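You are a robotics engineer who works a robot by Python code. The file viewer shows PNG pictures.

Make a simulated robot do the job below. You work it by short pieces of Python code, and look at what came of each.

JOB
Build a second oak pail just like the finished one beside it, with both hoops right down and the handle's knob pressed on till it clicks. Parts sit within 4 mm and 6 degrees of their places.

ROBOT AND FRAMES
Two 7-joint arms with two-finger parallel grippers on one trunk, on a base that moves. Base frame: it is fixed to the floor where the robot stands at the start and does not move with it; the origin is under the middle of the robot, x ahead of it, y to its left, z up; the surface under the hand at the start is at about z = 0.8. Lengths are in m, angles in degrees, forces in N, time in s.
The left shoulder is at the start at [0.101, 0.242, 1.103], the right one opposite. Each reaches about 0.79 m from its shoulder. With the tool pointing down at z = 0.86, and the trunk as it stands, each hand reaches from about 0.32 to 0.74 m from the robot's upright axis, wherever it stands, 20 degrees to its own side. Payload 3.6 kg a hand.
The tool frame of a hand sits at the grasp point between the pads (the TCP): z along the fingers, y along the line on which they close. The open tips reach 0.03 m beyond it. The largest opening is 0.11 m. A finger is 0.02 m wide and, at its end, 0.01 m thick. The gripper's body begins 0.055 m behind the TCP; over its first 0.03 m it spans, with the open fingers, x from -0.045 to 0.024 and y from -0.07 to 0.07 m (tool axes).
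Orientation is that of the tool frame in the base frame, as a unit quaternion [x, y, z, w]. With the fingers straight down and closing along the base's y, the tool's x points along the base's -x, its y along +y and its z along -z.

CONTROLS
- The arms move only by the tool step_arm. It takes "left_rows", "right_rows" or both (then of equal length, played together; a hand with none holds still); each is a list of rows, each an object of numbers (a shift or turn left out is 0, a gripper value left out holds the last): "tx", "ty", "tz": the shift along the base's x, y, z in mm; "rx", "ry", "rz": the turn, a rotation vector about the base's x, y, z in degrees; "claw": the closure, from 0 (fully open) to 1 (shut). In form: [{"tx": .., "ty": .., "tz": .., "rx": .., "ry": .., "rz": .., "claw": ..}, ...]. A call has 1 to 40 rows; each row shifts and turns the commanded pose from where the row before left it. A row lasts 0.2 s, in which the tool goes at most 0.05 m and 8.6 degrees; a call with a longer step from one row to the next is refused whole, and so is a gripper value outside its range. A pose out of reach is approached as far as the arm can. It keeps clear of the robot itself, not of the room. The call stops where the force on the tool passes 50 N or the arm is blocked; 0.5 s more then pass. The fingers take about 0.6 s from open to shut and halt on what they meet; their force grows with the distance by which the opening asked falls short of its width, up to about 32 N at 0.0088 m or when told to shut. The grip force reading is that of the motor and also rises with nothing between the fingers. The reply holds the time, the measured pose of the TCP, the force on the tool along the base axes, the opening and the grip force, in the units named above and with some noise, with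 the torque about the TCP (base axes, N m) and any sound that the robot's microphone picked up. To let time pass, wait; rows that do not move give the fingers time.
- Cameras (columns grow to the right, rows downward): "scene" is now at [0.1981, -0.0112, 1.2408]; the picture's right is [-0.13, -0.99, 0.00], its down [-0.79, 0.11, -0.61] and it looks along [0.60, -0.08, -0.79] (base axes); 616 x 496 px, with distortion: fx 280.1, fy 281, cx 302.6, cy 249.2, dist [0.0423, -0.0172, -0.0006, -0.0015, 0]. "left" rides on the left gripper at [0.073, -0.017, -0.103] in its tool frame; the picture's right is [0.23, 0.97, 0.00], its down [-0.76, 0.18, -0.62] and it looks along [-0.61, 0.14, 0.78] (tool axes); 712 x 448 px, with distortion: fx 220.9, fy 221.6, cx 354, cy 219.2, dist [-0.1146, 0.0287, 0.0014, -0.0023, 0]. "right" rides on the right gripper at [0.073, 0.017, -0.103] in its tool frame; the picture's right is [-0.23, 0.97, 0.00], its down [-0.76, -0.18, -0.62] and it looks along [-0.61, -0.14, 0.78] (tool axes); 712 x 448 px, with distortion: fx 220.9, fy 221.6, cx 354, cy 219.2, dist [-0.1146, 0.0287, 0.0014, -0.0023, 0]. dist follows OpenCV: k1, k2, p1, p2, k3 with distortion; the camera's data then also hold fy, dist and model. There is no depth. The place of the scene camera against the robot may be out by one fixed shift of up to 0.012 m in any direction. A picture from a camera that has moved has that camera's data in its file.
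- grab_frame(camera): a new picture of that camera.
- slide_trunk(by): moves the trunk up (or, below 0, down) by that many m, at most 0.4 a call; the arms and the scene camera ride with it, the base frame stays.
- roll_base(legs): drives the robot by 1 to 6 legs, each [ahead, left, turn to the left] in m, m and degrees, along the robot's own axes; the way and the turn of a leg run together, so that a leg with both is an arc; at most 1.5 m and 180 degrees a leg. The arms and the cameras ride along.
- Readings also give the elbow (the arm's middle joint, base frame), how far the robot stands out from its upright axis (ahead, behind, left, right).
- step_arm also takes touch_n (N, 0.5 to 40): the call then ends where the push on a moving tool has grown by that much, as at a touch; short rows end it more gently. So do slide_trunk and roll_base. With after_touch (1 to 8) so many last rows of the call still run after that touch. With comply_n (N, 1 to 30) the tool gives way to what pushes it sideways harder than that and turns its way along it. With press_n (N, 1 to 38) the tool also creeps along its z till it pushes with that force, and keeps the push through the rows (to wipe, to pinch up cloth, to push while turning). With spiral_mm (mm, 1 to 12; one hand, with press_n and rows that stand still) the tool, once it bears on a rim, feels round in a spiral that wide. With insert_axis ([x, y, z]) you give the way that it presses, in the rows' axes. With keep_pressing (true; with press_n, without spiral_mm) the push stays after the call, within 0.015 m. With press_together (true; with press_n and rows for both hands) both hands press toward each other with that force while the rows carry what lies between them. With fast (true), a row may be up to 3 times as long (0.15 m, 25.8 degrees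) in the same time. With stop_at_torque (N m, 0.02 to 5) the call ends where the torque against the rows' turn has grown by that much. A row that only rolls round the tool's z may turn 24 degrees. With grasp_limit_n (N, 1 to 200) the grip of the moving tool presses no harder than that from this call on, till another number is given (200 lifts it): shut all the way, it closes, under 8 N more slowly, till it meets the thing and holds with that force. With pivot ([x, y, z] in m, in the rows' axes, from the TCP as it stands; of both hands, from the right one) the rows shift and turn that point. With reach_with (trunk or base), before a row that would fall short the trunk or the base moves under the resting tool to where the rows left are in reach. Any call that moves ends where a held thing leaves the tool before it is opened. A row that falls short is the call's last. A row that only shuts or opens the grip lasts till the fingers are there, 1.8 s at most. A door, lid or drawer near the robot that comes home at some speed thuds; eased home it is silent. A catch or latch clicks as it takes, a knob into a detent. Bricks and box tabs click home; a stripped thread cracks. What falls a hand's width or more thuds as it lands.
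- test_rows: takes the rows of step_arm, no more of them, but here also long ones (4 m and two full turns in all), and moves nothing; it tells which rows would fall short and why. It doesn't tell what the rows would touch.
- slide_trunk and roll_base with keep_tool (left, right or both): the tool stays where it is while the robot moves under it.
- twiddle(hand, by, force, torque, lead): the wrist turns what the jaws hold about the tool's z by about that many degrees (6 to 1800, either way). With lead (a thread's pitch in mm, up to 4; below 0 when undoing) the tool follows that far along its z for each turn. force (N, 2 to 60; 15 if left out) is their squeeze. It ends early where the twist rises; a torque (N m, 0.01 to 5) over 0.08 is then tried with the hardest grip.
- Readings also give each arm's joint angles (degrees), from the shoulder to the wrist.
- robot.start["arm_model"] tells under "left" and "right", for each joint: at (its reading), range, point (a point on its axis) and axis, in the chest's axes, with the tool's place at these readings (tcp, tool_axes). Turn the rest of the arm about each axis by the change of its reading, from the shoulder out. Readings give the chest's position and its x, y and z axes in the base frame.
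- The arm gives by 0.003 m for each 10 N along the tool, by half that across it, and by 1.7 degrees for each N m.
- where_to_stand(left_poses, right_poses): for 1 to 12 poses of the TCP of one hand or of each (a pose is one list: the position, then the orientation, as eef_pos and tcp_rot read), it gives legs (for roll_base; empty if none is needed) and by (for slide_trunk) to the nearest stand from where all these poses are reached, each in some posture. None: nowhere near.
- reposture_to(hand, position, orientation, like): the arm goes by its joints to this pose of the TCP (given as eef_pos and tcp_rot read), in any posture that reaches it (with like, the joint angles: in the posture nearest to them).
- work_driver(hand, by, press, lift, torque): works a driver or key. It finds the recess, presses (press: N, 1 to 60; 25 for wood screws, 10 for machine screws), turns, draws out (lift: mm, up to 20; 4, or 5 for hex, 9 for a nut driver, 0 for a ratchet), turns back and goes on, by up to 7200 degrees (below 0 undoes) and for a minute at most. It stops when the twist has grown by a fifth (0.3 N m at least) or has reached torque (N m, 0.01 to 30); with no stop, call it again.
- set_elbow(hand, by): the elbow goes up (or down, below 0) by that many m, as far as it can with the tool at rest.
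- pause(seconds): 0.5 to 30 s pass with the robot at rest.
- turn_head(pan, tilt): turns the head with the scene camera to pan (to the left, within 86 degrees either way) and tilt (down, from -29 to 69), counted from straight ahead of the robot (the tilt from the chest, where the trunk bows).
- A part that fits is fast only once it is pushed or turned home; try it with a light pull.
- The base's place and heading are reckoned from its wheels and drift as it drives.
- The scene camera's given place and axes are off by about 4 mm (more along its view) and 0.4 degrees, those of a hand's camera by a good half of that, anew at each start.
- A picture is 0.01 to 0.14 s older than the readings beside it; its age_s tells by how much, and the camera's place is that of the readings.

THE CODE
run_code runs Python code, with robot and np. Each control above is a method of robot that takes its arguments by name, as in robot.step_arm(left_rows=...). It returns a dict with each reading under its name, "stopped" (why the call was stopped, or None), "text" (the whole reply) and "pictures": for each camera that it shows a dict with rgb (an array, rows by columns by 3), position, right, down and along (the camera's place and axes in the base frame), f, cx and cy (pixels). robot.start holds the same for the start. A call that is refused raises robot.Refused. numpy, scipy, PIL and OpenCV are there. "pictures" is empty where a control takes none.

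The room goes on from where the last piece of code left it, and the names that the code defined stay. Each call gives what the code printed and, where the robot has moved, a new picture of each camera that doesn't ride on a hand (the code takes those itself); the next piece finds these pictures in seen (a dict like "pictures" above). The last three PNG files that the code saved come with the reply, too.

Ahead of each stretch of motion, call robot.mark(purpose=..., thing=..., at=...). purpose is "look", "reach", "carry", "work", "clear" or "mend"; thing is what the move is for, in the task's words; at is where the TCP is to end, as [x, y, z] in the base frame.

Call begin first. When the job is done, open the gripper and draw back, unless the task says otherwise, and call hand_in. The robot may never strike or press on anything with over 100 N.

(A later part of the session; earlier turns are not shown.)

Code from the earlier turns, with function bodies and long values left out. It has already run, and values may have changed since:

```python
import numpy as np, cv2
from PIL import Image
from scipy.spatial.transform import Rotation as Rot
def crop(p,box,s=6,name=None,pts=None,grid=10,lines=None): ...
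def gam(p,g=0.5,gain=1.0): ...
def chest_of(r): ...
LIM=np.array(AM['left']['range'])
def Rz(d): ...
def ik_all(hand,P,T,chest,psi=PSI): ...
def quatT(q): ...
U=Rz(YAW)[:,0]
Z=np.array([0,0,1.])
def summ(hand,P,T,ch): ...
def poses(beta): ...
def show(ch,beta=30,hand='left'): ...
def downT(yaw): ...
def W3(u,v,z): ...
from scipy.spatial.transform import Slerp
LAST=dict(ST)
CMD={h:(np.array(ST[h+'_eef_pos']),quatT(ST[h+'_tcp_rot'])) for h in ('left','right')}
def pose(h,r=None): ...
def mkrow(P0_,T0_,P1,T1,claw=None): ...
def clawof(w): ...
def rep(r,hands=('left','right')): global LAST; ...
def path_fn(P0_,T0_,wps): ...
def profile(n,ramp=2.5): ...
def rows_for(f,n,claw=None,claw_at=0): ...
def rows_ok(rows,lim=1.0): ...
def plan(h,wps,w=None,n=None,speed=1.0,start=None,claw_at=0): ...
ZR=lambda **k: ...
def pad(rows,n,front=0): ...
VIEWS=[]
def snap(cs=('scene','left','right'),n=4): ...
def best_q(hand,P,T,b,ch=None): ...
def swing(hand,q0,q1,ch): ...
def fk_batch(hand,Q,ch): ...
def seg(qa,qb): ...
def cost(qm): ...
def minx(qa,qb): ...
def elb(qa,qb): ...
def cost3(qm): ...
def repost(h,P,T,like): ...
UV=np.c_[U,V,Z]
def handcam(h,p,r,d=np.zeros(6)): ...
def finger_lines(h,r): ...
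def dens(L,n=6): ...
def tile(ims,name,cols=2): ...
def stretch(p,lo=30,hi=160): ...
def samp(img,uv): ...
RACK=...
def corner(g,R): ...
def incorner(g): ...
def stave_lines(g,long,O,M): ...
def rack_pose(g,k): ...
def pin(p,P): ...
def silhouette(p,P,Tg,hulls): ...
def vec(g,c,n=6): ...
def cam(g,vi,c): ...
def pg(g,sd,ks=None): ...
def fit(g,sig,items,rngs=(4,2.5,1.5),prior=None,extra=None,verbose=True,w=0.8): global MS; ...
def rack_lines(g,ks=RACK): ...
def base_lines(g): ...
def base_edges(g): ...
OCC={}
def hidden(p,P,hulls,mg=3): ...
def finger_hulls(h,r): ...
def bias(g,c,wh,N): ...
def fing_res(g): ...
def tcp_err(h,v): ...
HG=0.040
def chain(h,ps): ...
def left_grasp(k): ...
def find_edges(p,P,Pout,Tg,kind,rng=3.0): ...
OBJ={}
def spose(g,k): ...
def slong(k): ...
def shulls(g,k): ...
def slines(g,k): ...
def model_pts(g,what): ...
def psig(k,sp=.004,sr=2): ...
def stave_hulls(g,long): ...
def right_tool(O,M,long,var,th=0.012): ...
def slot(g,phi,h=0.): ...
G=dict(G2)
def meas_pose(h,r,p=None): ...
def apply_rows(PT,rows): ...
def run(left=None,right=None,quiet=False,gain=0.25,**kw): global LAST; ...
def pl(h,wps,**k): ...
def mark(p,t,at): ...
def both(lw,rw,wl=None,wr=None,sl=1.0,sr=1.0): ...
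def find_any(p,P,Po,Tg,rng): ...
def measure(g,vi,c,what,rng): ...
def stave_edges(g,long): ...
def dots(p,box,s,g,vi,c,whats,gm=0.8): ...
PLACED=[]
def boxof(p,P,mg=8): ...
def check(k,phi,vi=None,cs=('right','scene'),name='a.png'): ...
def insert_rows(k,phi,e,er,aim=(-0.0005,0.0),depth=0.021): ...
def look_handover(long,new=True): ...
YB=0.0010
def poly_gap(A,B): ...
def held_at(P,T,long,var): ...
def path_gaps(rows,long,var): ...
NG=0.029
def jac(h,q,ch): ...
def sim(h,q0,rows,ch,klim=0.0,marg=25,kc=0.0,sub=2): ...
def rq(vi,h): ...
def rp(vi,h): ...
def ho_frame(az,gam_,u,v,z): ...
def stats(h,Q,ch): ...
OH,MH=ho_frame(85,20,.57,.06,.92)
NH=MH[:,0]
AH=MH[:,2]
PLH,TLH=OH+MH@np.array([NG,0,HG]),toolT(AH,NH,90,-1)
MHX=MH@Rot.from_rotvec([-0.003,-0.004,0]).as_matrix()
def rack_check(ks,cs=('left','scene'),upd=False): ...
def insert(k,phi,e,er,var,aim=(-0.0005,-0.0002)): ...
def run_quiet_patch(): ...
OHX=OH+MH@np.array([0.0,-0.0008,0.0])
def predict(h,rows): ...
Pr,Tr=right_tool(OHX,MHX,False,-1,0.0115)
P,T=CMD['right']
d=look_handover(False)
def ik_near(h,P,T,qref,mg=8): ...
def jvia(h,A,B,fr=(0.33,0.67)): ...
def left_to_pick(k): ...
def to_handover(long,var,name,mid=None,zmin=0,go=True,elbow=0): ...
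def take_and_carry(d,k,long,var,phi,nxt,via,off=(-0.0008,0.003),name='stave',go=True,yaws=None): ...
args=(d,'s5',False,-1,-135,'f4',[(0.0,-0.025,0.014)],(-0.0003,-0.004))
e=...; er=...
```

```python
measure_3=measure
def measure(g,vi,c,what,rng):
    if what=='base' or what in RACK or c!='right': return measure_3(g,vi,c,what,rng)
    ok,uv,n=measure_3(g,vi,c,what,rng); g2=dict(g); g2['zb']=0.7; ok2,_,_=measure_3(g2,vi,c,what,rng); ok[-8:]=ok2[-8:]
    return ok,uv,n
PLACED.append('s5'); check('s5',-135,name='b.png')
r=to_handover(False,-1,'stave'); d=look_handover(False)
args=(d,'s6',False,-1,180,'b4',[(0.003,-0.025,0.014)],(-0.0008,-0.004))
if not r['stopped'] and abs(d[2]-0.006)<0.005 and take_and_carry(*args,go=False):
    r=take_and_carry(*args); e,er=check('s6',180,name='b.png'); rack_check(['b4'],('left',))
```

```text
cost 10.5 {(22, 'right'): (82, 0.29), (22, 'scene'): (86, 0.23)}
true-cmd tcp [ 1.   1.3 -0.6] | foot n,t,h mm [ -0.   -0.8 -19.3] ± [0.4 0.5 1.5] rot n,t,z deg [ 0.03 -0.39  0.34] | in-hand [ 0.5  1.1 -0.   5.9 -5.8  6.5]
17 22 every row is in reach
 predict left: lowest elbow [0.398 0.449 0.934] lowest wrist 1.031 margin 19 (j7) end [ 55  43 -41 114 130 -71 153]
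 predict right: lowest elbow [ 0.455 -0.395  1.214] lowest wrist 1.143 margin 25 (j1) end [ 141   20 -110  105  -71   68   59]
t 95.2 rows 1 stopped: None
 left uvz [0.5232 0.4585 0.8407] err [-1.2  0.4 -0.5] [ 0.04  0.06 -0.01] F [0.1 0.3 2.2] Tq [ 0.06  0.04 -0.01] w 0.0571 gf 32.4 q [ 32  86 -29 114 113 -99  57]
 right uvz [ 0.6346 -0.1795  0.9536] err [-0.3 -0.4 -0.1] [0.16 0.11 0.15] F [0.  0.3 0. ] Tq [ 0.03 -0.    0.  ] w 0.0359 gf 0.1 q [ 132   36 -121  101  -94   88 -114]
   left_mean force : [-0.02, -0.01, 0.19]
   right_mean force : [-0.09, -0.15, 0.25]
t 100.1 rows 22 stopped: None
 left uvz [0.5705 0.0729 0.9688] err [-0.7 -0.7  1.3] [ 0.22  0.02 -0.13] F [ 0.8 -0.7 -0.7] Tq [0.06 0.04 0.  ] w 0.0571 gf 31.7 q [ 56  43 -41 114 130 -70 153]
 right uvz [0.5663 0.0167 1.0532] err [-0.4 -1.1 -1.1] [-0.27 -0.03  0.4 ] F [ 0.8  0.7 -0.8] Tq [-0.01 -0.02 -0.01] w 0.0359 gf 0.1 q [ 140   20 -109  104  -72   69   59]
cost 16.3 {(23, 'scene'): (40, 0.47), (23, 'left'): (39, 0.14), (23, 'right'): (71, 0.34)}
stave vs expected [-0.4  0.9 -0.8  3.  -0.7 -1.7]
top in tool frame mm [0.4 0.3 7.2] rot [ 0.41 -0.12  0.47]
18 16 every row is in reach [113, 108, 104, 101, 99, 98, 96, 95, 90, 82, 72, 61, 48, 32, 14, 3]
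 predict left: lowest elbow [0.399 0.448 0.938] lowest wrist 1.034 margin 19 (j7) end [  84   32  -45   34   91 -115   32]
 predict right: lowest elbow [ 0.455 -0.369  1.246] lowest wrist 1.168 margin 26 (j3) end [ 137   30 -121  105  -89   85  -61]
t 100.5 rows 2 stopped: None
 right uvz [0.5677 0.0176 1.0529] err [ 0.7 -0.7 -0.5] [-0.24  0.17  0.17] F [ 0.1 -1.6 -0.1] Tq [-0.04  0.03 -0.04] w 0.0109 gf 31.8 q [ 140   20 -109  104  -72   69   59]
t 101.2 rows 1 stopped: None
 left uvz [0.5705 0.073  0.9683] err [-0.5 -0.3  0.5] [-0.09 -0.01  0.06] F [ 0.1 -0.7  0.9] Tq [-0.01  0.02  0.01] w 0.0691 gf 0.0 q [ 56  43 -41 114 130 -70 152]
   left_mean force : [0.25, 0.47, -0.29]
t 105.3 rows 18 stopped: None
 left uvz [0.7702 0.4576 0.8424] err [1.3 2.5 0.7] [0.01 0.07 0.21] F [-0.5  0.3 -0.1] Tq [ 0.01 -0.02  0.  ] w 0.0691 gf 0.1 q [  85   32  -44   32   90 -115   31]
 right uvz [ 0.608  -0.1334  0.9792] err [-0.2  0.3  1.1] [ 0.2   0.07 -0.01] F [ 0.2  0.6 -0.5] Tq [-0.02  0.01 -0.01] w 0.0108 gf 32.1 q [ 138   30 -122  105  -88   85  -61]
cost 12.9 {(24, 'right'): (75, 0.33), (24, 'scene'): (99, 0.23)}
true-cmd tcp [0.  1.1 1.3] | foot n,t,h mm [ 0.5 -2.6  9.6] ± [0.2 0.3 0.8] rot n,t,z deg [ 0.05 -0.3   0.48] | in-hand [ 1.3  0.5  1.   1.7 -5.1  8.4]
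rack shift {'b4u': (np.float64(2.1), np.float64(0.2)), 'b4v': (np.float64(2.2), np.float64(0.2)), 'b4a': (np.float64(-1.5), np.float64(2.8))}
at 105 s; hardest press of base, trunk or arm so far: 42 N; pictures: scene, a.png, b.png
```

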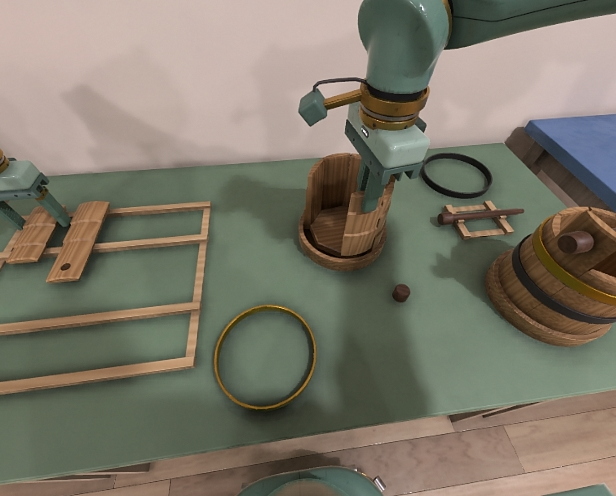

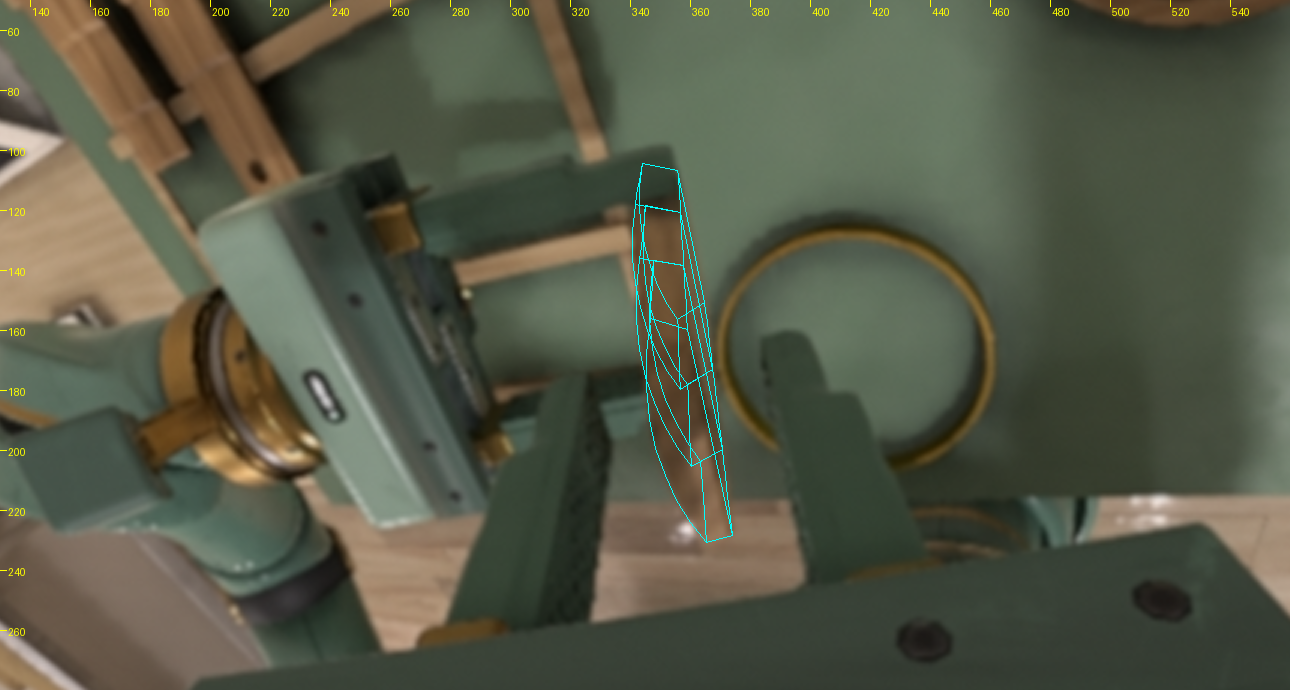

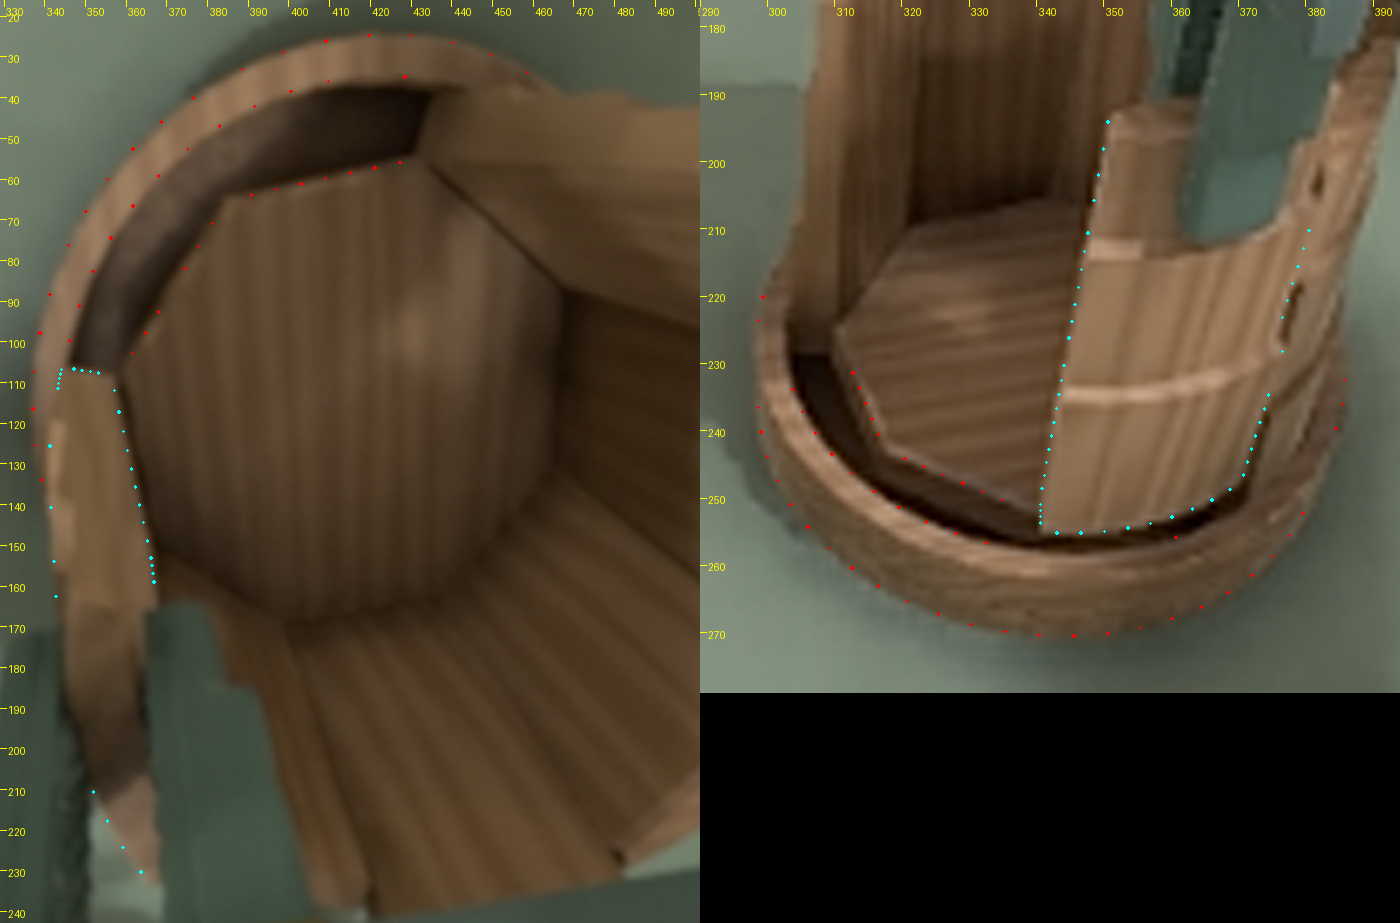

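```python
dep=insert('s6',180,e,er,-1,aim=(-0.0007,0.0005))
print(to_handover(False,-1,'stave',go=False))
```

```text
t 108.4 rows 14 stopped: stopped in row 13 (right hand): the force on the tool changed by as much as was asked; the commanded pose now lies on the row's line, as far along as the tool got
 right uvz [ 0.6094 -0.1364  0.9524] err [0.3 0.2 5.4] [-0.16  0.38 -0.06] F [-0.9 -0.5  1.6] Tq [-0.09  0.07 -0.02] w 0.0108 gf 32.1 q [ 135   30 -122  106  -90   82  -59]
   stopped in row 13 (right hand) : the force on the tool changed by as much as was asked; the commanded pose now lies on the row's line, as far along as the tool got
went down 26.0, foot at -17.9
cost 9.8 {(25, 'right'): (55, 0.35), (25, 'scene'): (69, 0.15)}
true-cmd tcp [-0.6  0.9 -0.3] | foot n,t,h mm [ -2.3   2.3 -18. ] ± [0.6 0.5 1.7] rot n,t,z deg [ 0.26 -0.13 -0.44] | in-hand [ 0.3  2.6  0.9  6.4 -7.4  0.7]
18 23 every row is in reach
 predict left: lowest elbow [0.394 0.44  0.924] lowest wrist 1.033 margin 17 (j7) end [ 53  41 -37 114 129 -74 155]
 predict right: lowest elbow [ 0.461 -0.368  1.234] lowest wrist 1.143 margin 24 (j1) end [ 143   20 -112  105  -68   66   58]
True
at 108 s; hardest press of base, trunk or arm so far: 42 N; pictures: scene, b.png
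```

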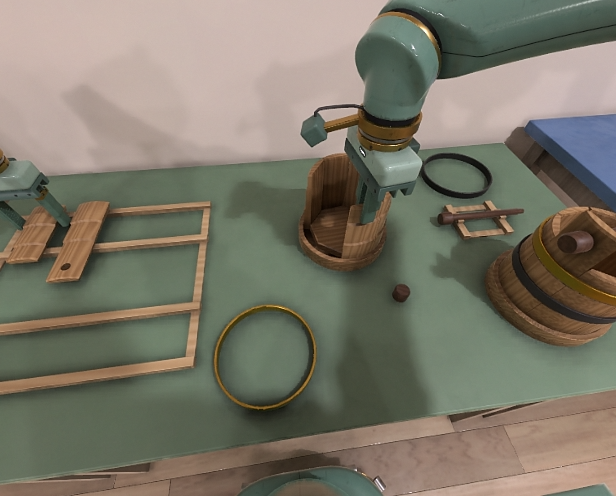

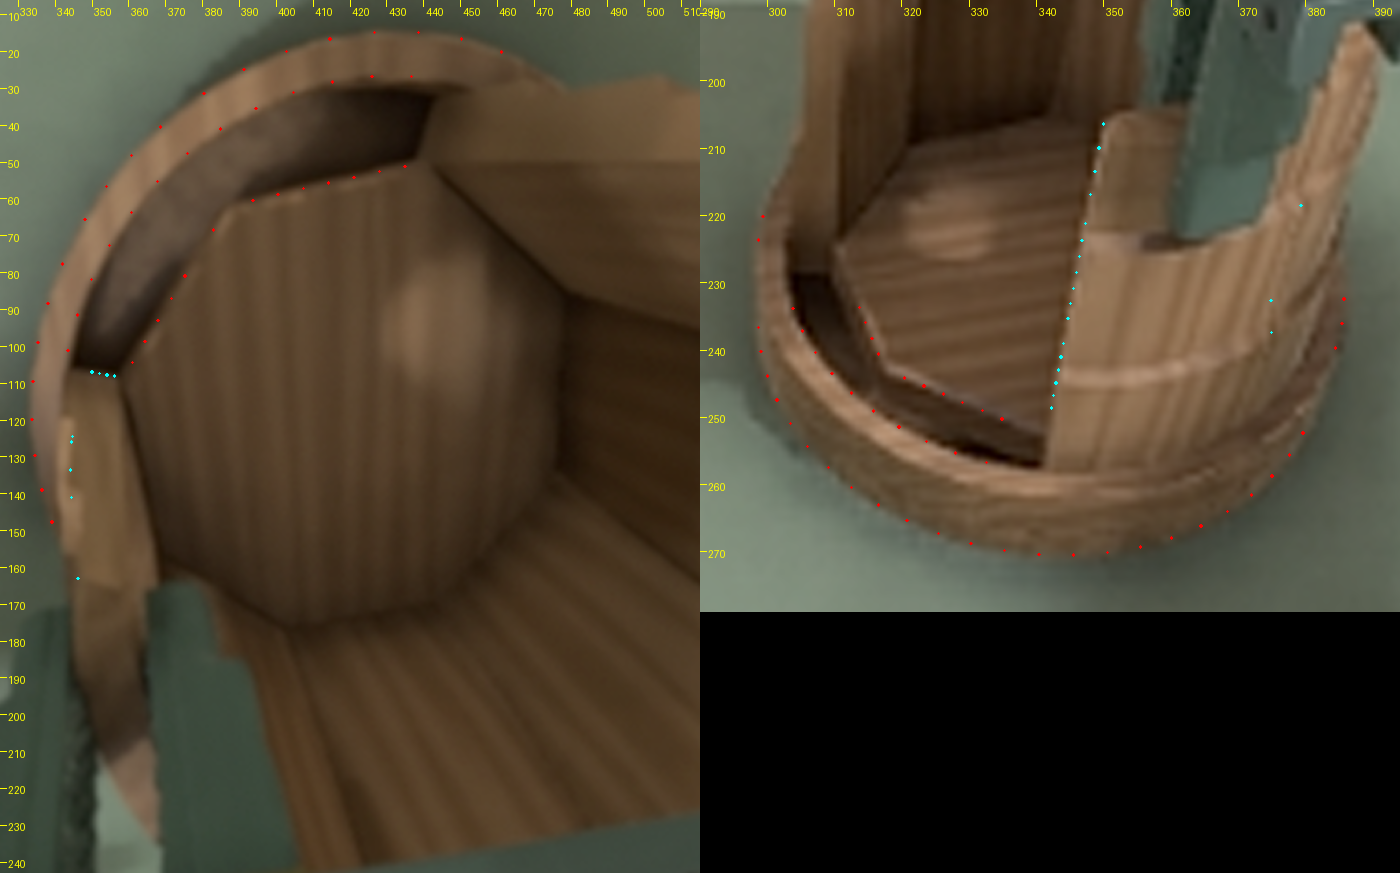

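```python
PLACED.append('s6'); OBJ['s6']=(False,)+slot(G,180,-0.018)
G['b3v']+=0.0015; G['b3u']+=0.001
r=to_handover(False,-1,'stave'); d=look_handover(False)
args=(d,'s7',False,-1,135,'b3',[(0.008,-0.020,0.014)],(-0.0008,-0.004))
if not r['stopped'] and abs(d[2]-0.006)<0.005 and take_and_carry(*args,go=False):
    r=take_and_carry(*args); e,er=check('s7',135,name='b.png'); rack_check(['b3'],('left',))
```

```text
18 23 every row is in reach
 predict left: lowest elbow [0.394 0.44  0.924] lowest wrist 1.033 margin 17 (j7) end [ 53  41 -37 114 129 -74 155]
 predict right: lowest elbow [ 0.461 -0.368  1.234] lowest wrist 1.143 margin 24 (j1) end [ 143   20 -112  105  -68   66   58]
t 109.7 rows 1 stopped: None
 left uvz [0.77   0.4579 0.8427] err [0.8 2.1 0.8] [-0.02  0.14  0.17] F [-0.4  0.2 -0.1] Tq [-0.01  0.02 -0.01] w 0.0572 gf 32.0 q [  85   32  -44   32   90 -115   31]
 right uvz [ 0.6097 -0.1371  0.9527] err [ 0.6 -0.5  0.3] [-0.13 -0.01 -0.1 ] F [ 0.2 -1.  -0.1] Tq [0.03 0.02 0.  ] w 0.0356 gf 0.0 q [ 135   30 -123  106  -91   82  -58]
   left_mean force : [0.08, 0.0, -0.04]
   right_mean force : [-0.21, 0.07, 0.27]
t 114.8 rows 23 stopped: None
 left uvz [0.5709 0.0738 0.97  ] err [-0.3  0.3  2.5] [0.06 0.18 0.1 ] F [-0.2 -0.5 -0.3] Tq [ 0.04  0.02 -0.01] w 0.0572 gf 32.0 q [ 54  42 -39 114 130 -73 154]
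 right uvz [0.5665 0.0173 1.0529] err [-0.2 -0.6 -1.5] [ 0.24  0.19 -0.05] F [ 0.3  0.4 -0.2] Tq [ 0.02  0.01 -0.01] w 0.0356 gf 0.0 q [ 143   20 -112  105  -68   66   58]
cost 15.9 {(26, 'scene'): (40, 0.48), (26, 'left'): (39, 0.22), (26, 'right'): (57, 0.32)}
stave vs expected [ 0.4  0.2  0.8  9.4 -7.4 -6.4]
top in tool frame mm [1.5 0.2 5.4] rot [ 0.22 -0.34  0.24]
18 11 every row is in reach [106, 95, 87, 78, 68, 58, 49, 41, 30, 15, 4]
 predict left: lowest elbow [0.397 0.444 0.928] lowest wrist 1.033 margin 18 (j7) end [  79   31  -44   50   95 -123   51]
 predict right: lowest elbow [ 0.471 -0.317  1.256] lowest wrist 1.166 margin 24 (j3) end [ 138   20 -123   98  -82   82  -15]
t 115.2 rows 2 stopped: None
 right uvz [0.5673 0.0173 1.0536] err [-0.6 -0.7 -1.1] [ 0.13  0.22 -0.01] F [-0.7 -0.1 -0.4] Tq [-0.04  0.06  0.07] w 0.0111 gf 31.9 q [ 143   20 -112  104  -68   66   58]
t 115.8 rows 1 stopped: None
 left uvz [0.5698 0.0734 0.969 ] err [-1.3 -0.2  0.9] [0.07 0.23 0.07] F [-0.3  0.4  0.1] Tq [-0.02 -0.01  0.04] w 0.0691 gf 0.0 q [ 54  42 -39 115 130 -73 155]
   left_mean force : [0.28, 0.38, 0.34]
t 119.9 rows 18 stopped: None
 left uvz [0.7694 0.3727 0.8423] err [0.2 0.7 0.5] [ 0.03 -0.05 -0.26] F [0.  0.  0.4] Tq [ 0.02 -0.01  0.02] w 0.0691 gf 0.2 q [  79   30  -43   50   95 -124   50]
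 right uvz [ 0.6239 -0.0862  0.9777] err [ 0.8 -0.3 -0.4] [ 0.29  0.04 -0.08] F [ 0.  -0.6  0. ] Tq [ 0.01  0.01 -0.02] w 0.011 gf 32.0 q [ 137   20 -122   98  -83   82  -15]
cost 10.8 {(27, 'right'): (58, 0.34), (27, 'scene'): (82, 0.24)}
true-cmd tcp [-0.3  1.7 -0.2] | foot n,t,h mm [ 0.  -2.7  8.1] ± [0.3 0.3 0.7] rot n,t,z deg [ 0.39 -0.24  0.26] | in-hand [ 1.3 -0.2  1.4  7.8 -3.2  4.9]
rack shift {'b3u': (np.float64(-1.7), np.float64(0.2)), 'b3v': (np.float64(-0.8), np.float64(0.1)), 'b3a': (np.float64(1.4), np.float64(1.6))}
at 120 s; hardest press of base, trunk or arm so far: 42 N; pictures: scene, a.png, b.png
```

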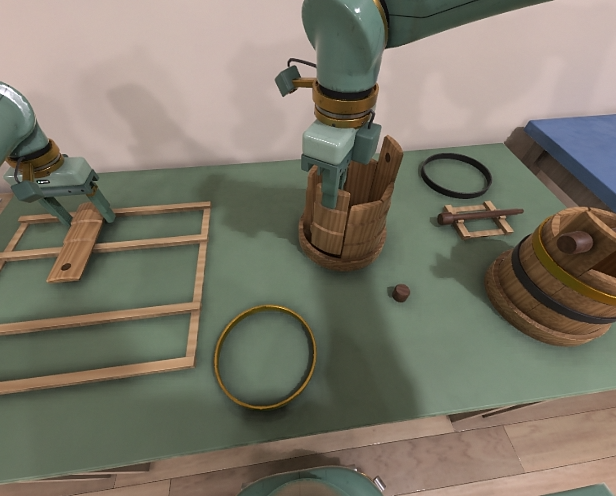

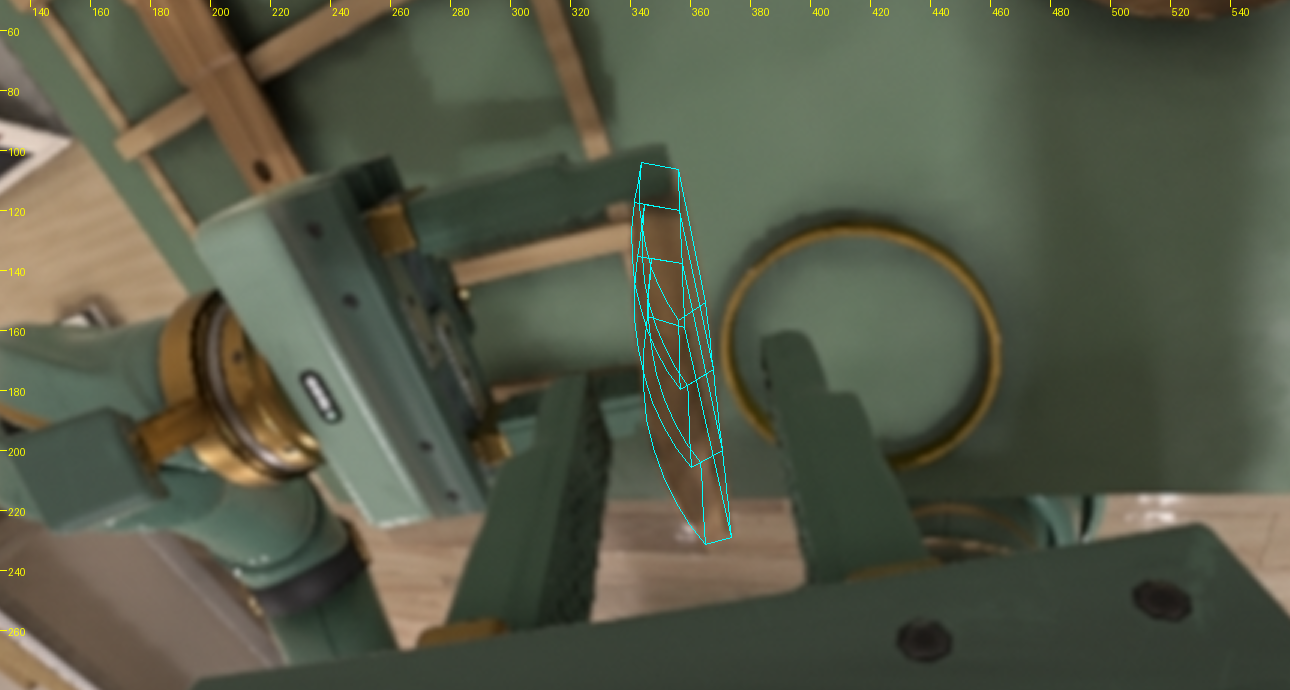

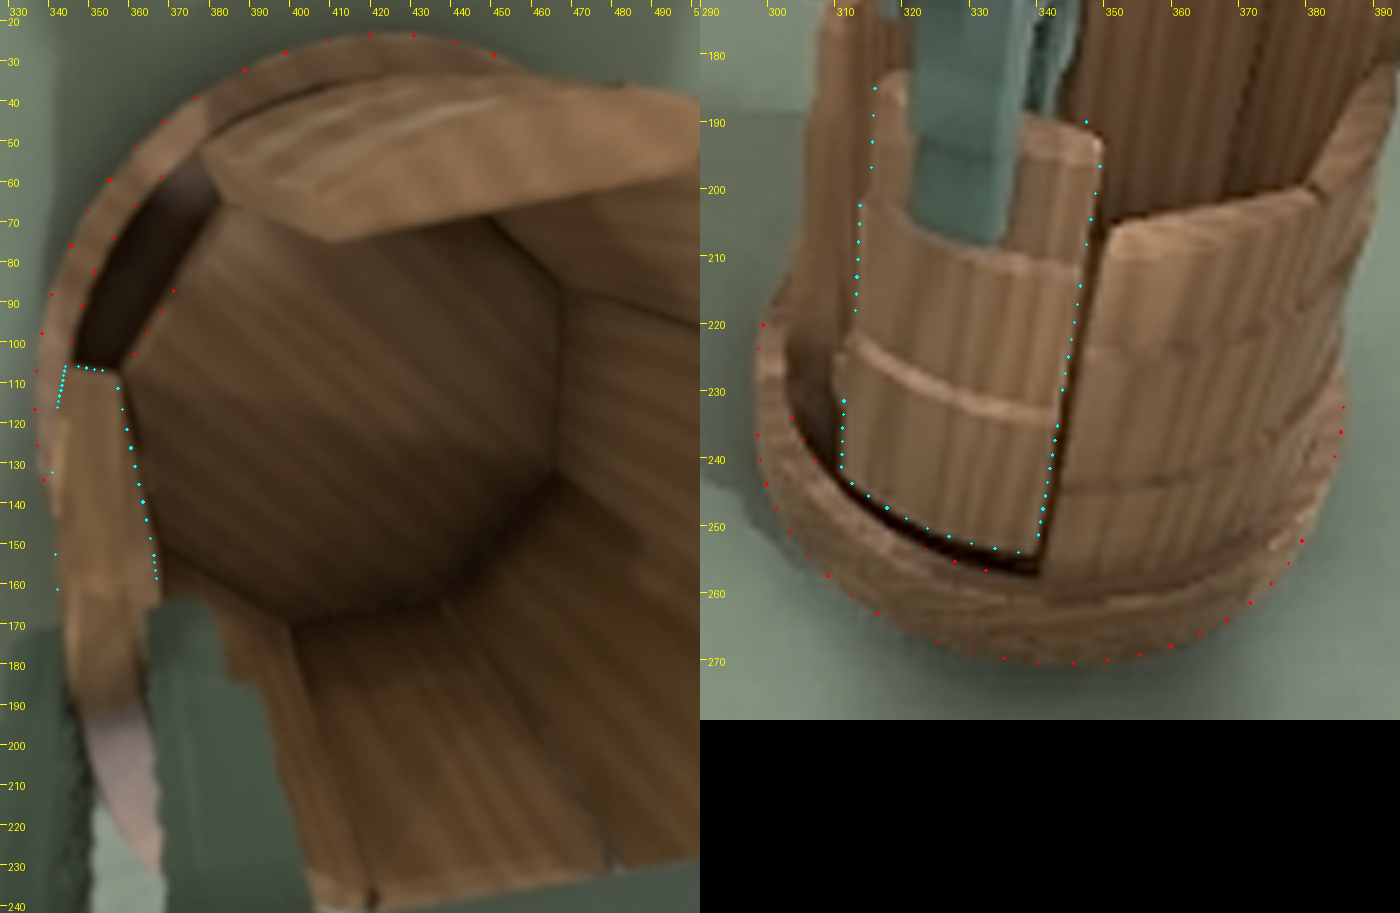

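```python
dep=insert('s7',135,e,er,-1,aim=(-0.0006,0.0009))
print(to_handover(True,-1,'long stave',go=False))
```

```text
t 122.9 rows 14 stopped: stopped in row 13 (right hand): the force on the tool changed by as much as was asked; the commanded pose now lies on the row's line, as far along as the tool got
 right uvz [ 0.6208 -0.0892  0.9529] err [0.3 0.5 5.4] [-0.13  0.04  0.23] F [ 0.2 -0.8  1.9] Tq [-0.05  0.01 -0.01] w 0.011 gf 31.6 q [ 136   20 -124  100  -84   78  -12]
   stopped in row 13 (right hand) : the force on the tool changed by as much as was asked; the commanded pose now lies on the row's line, as far along as the tool got
went down 25.1, foot at -17.9
cost 11.0 {(28, 'right'): (42, 0.43), (28, 'scene'): (55, 0.29)}
true-cmd tcp [ 0.3  0.8 -0. ] | foot n,t,h mm [  0.9   1.1 -18. ] ± [0.5 0.4 1.1] rot n,t,z deg [-0.31 -0.3   0.09] | in-hand [ 2.1  0.8  0.3  2.4 -8.4  6.5]
17 22 every row is in reach
 predict left: lowest elbow [0.393 0.434 0.915] lowest wrist 1.033 margin 16 (j7) end [ 51  39 -35 114 129 -77 156]
 predict right: lowest elbow [ 0.476 -0.319  1.246] lowest wrist 1.143 margin 18 (j1) end [ 149   21 -112  102  -63   72   51]
True
at 123 s; hardest press of base, trunk or arm so far: 42 N; pictures: scene, b.png
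```

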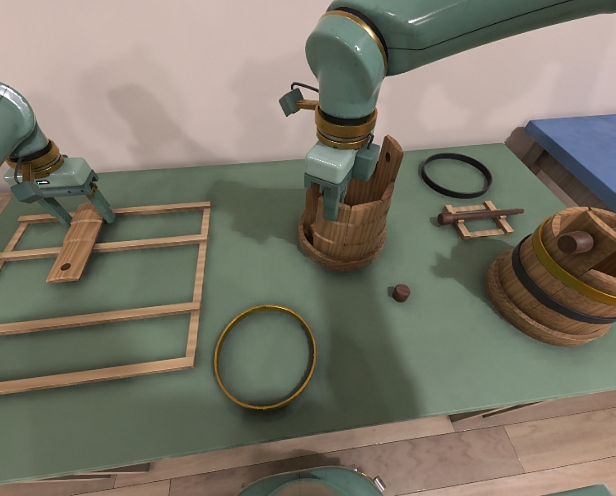

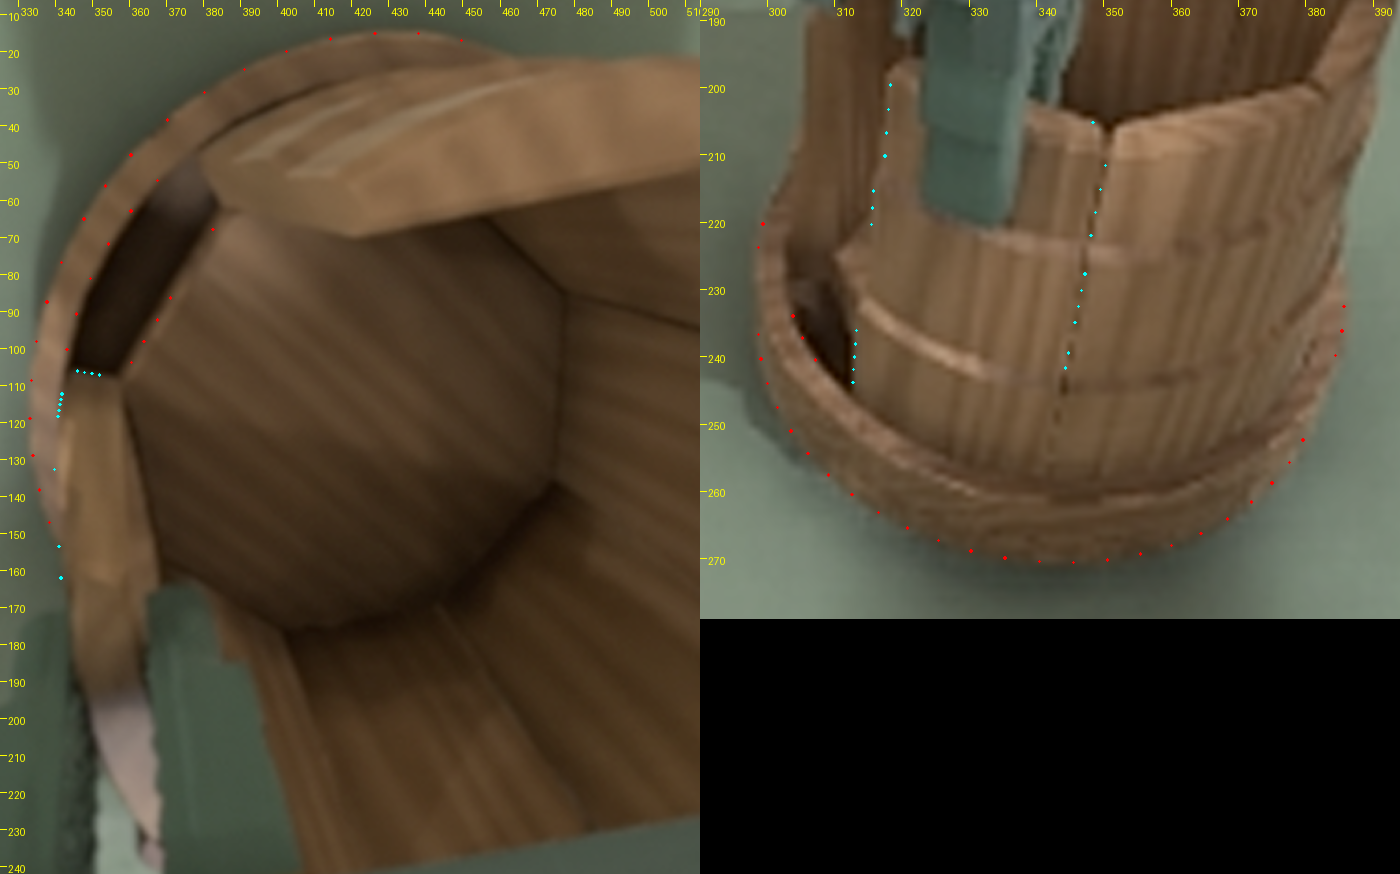

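```python
PLACED.append('s7'); OBJ['s7']=(False,)+slot(G,135,-0.018)
def finger_pts(P,T,w):
    return P+np.array([[x,s*(w/2+y),z] for s in(1,-1) for x in(-.01,.01) for y,z in((0,.03),(.011,.03),(0,.015),(.011,.015),(0,0),(.017,0),(0,-.02),(.017,-.02))])@T.T
def ho_gap(mid):
    Pr,Tr=right_tool(OHX,MHX,True,-1,0.0115); P,T=CMD['right']; PL,TL=CMD['left']; A=(PL+0.035*Z,TL)
    a=pl('left',[A]+jvia('left',A,(PLH,TLH))+[(PLH,TLH)]); b=pl('right',[(P+0.034*Z,T)]+mid+[(Pr+0.042*AH,Tr),(Pr,Tr)],n=len(a)+5); a=pad(a,len(b)); out=[]
    for i in range(1,len(b)+1):
        Pl,Tl=apply_rows(CMD['left'],a[:i]); M=Tl@TLH.T@MH; O=Pl-M@np.array([NG,0,HG]); q=(finger_pts(*apply_rows(CMD['right'],b[:i]),0.036)-O)@M
        out.append(round(1000*np.linalg.norm(q-np.clip(q,[0,-.029,0],[.012,.029,.185]),axis=1).min()))
    return out
Pr,Tr=right_tool(OHX,MHX,True,-1,0.0115); P,T=CMD['right']
Tm=Slerp([0,1],Rot.from_matrix([T,Tr]))(0.75).as_matrix(); mid=[(Pr+0.04*AH-0.035*NH+0.015*U,Tm)]
print(ho_gap([])); gp=ho_gap(mid); print(gp)
if min(gp)>=10:
    r=to_handover(True,-1,'long stave',mid=mid); d=look_handover(True)
    crop(cam(G,len(VIEWS)-1,'scene'),(285,125,415,280),7,'b.png')
```

```text
[418, 410, 379, 336, 291, 251, 215, 180, 148, 118, 93, 71, 53, 38, 25, 19, 18, 19, 21, 11, 11, 11]
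[418, 410, 379, 337, 292, 253, 217, 183, 151, 122, 97, 75, 56, 40, 27, 20, 19, 19, 21, 11, 12, 11]
17 22 every row is in reach
 predict left: lowest elbow [0.393 0.434 0.915] lowest wrist 1.033 margin 16 (j7) end [ 51  39 -35 114 129 -77 156]
 predict right: lowest elbow [ 0.476 -0.319  1.246] lowest wrist 1.143 margin 18 (j1) end [ 149   21 -112  102  -62   72   51]
t 123.9 rows 1 stopped: None
 left uvz [0.7687 0.3738 0.8426] err [-0.5  1.7  0.7] [-0.14  0.06 -0.12] F [ 0.8 -0.2  1.1] Tq [-0.06  0.09  0.04] w 0.0574 gf 31.8 q [  79   30  -43   50   95 -124   50]
 right uvz [ 0.6204 -0.0894  0.952 ] err [-0.2  0.2 -0.9] [-0.18  0.09  0.26] F [-0.3  0.8 -0.3] Tq [-0.03  0.    0.03] w 0.036 gf 0.1 q [ 136   20 -124  100  -84   78  -12]
   left_mean force : [-0.01, -0.26, 0.37]
   right_mean force : [0.12, -0.02, 0.53]
t 128.7 rows 22 stopped: None
 left uvz [0.5701 0.0753 0.9685] err [-1.1  1.8  1. ] [ 0.07 -0.01  0.09] F [ 0.   0.3 -0.5] Tq [ 0.04 -0.    0.02] w 0.0574 gf 31.9 q [ 52  40 -36 115 129 -76 156]
 right uvz [0.5655 0.0002 1.1019] err [ 0.5 -0.4  0.7] [-0.02  0.05  0.03] F [-0.8 -0.3 -0.6] Tq [-0.01  0.03 -0.01] w 0.036 gf 0.1 q [ 149   22 -112  102  -63   73   51]
cost 14.6 {(29, 'scene'): (52, 0.45), (29, 'left'): (39, 0.2), (29, 'right'): (58, 0.29)}
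stave vs expected [ 0.2  1.8 -0.4 17.5 -0.9  1.2]
top in tool frame mm [1.1 0.5 8.3] rot [ 0.12 -0.95 -0.09]
at 129 s; hardest press of base, trunk or arm so far: 42 N; pictures: scene, a.png, b.png
```

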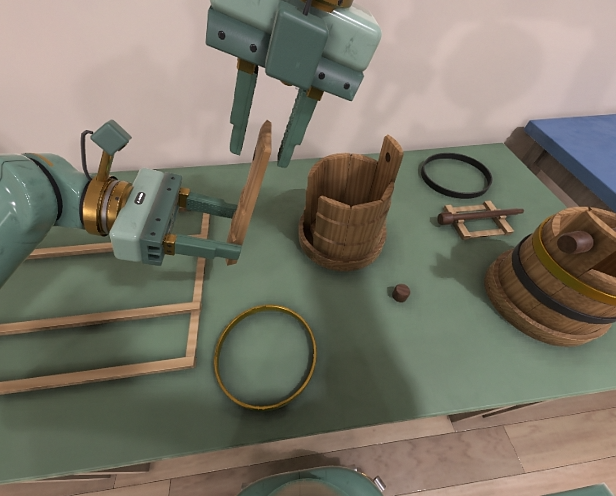

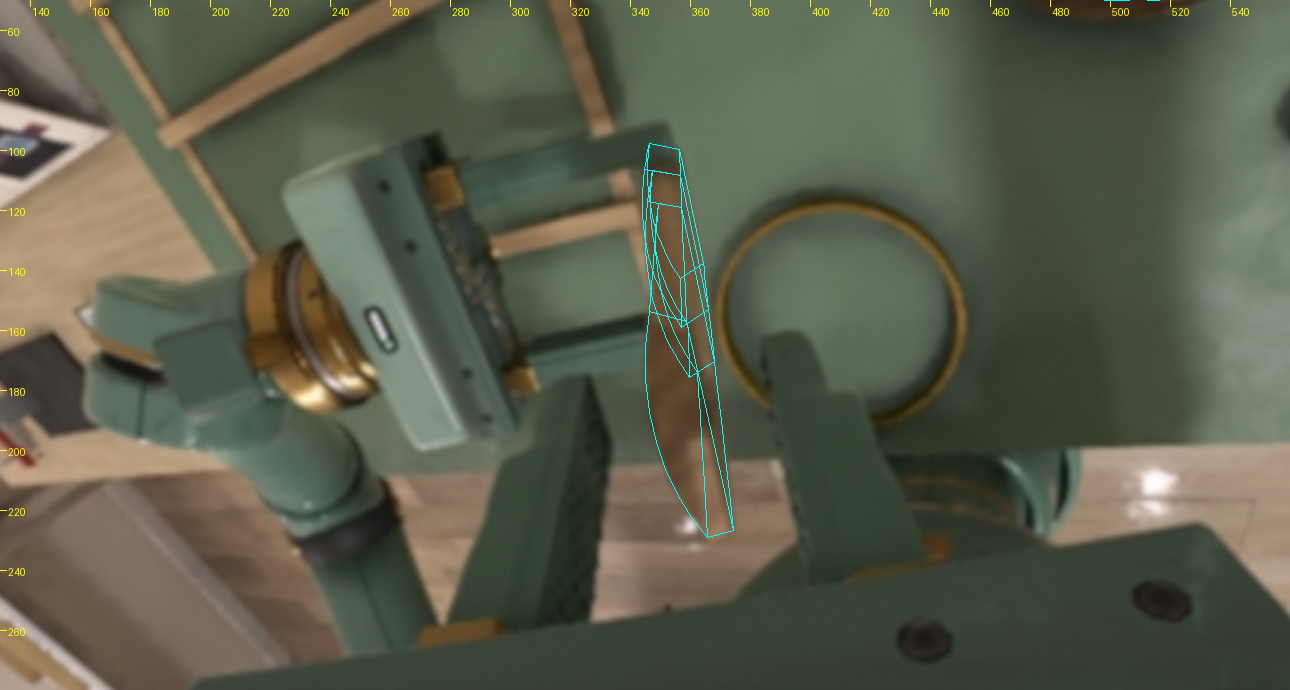

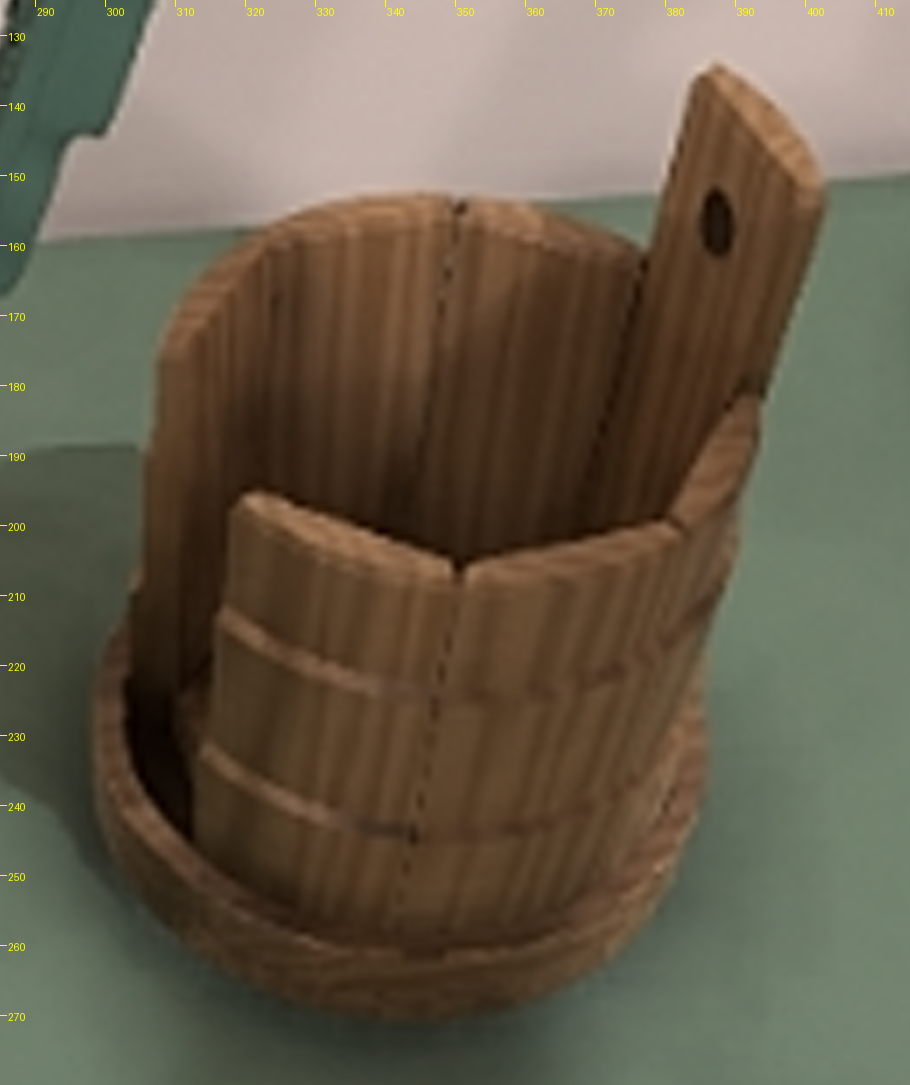

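```python
PL,TL=CMD['left']
nxt=[(PL+0.035*NH,TL),(W3(0.585,0.14,0.975),TL)]
args=(d,'s8',True,-1,90,nxt,[(0.045,0.0,0.012)],(0.010,0.0005))
if take_and_carry(*args,name='long stave',go=False):
    r=take_and_carry(*args,name='long stave')
    vi=len(VIEWS)-1; OCC[vi,'right','s8']=sum([shulls(G,q) for q in ('s4',)],[]); OCC[vi,'scene','s8']=shulls(G,'s7')
    e,er=check('s8',90,cs=('right','scene','left'),name='b.png')
```

```text
2 7 every row is in reach [60, 54, 45, 46, 40, 12, 4]
 predict left: lowest elbow [0.394 0.437 0.919] lowest wrist 1.035 margin 16 (j7) end [ 51  47 -30 110 142 -83 150]
 predict right: lowest elbow [ 0.47  -0.254  1.277] lowest wrist 1.220 margin 21 (j1) end [ 141   10 -125   81  -73   89   18]
t 129.2 rows 2 stopped: None
 right uvz [0.5663 0.001  1.1005] err [ 0.1 -0.4  0.6] [-0.17  0.04  0.07] F [-0.1 -2.   2.1] Tq [-0.03  0.01  0.07] w 0.0112 gf 32.3 q [ 149   22 -112  102  -63   73   51]
t 129.9 rows 1 stopped: None
 left uvz [0.5706 0.0749 0.9681] err [-0.3  1.   0.3] [0.01 0.1  0.03] F [-0.1 -0.2 -0.5] Tq [-0.02 -0.03  0.02] w 0.0695 gf 0.1 q [ 52  40 -36 114 129 -76 156]
   left_mean force : [0.3, 0.47, -0.9]
t 131.6 rows 7 stopped: None
 left uvz [0.585  0.1416 0.975 ] err [ 0.   1.3 -0.1] [0.08 0.04 0.04] F [-0.3 -0.8 -0.3] Tq [-0.    0.01 -0.01] w 0.0695 gf 0.1 q [ 50  47 -30 110 142 -83 150]
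 right uvz [ 0.6599 -0.052   1.0281] err [-1.4  0.6  0. ] [-0.09  0.28  0.11] F [0.  0.3 0.3] Tq [-0.    0.01 -0.01] w 0.0115 gf 32.1 q [ 141   10 -126   81  -72   88   17]
cost 18.3 {(30, 'right'): (63, 0.31), (30, 'scene'): (75, 0.29), (30, 'left'): (86, 0.24)}
true-cmd tcp [ 1.   1.3 -0.5] | foot n,t,h mm [12.6  4.3  8.4] ± [0.3 0.3 0.6] rot n,t,z deg [ 1.08 -0.32  0.41] | in-hand [ 1.4  2.   1.9 17.6 -5.7  6.7]
at 132 s; hardest press of base, trunk or arm so far: 42 N; pictures: scene
```

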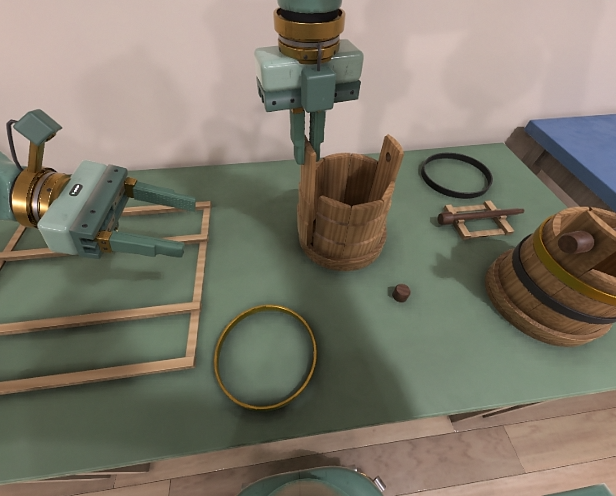

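```python
vi=len(VIEWS)-1
ims=[]
for c in ('left','right'):
    p=cam(G,vi,c); b=boxof(p,np.vstack(shulls(G,'s8')+base_lines(G))); b=(b[0],max(b[1],0),b[2],b[3]); s=min(700/(b[2]-b[0]),1000/(b[3]-b[1])); ims.append(crop(gam(p,0.8),b,s))
tile(ims,'a.png')
Image.open('b.png').resize((1500,int(1500*Image.open('b.png').height/Image.open('b.png').width))).save('c.png')
```

```text
at 132 s; hardest press of base, trunk or arm so far: 42 N; pictures: a.png, c.png
```

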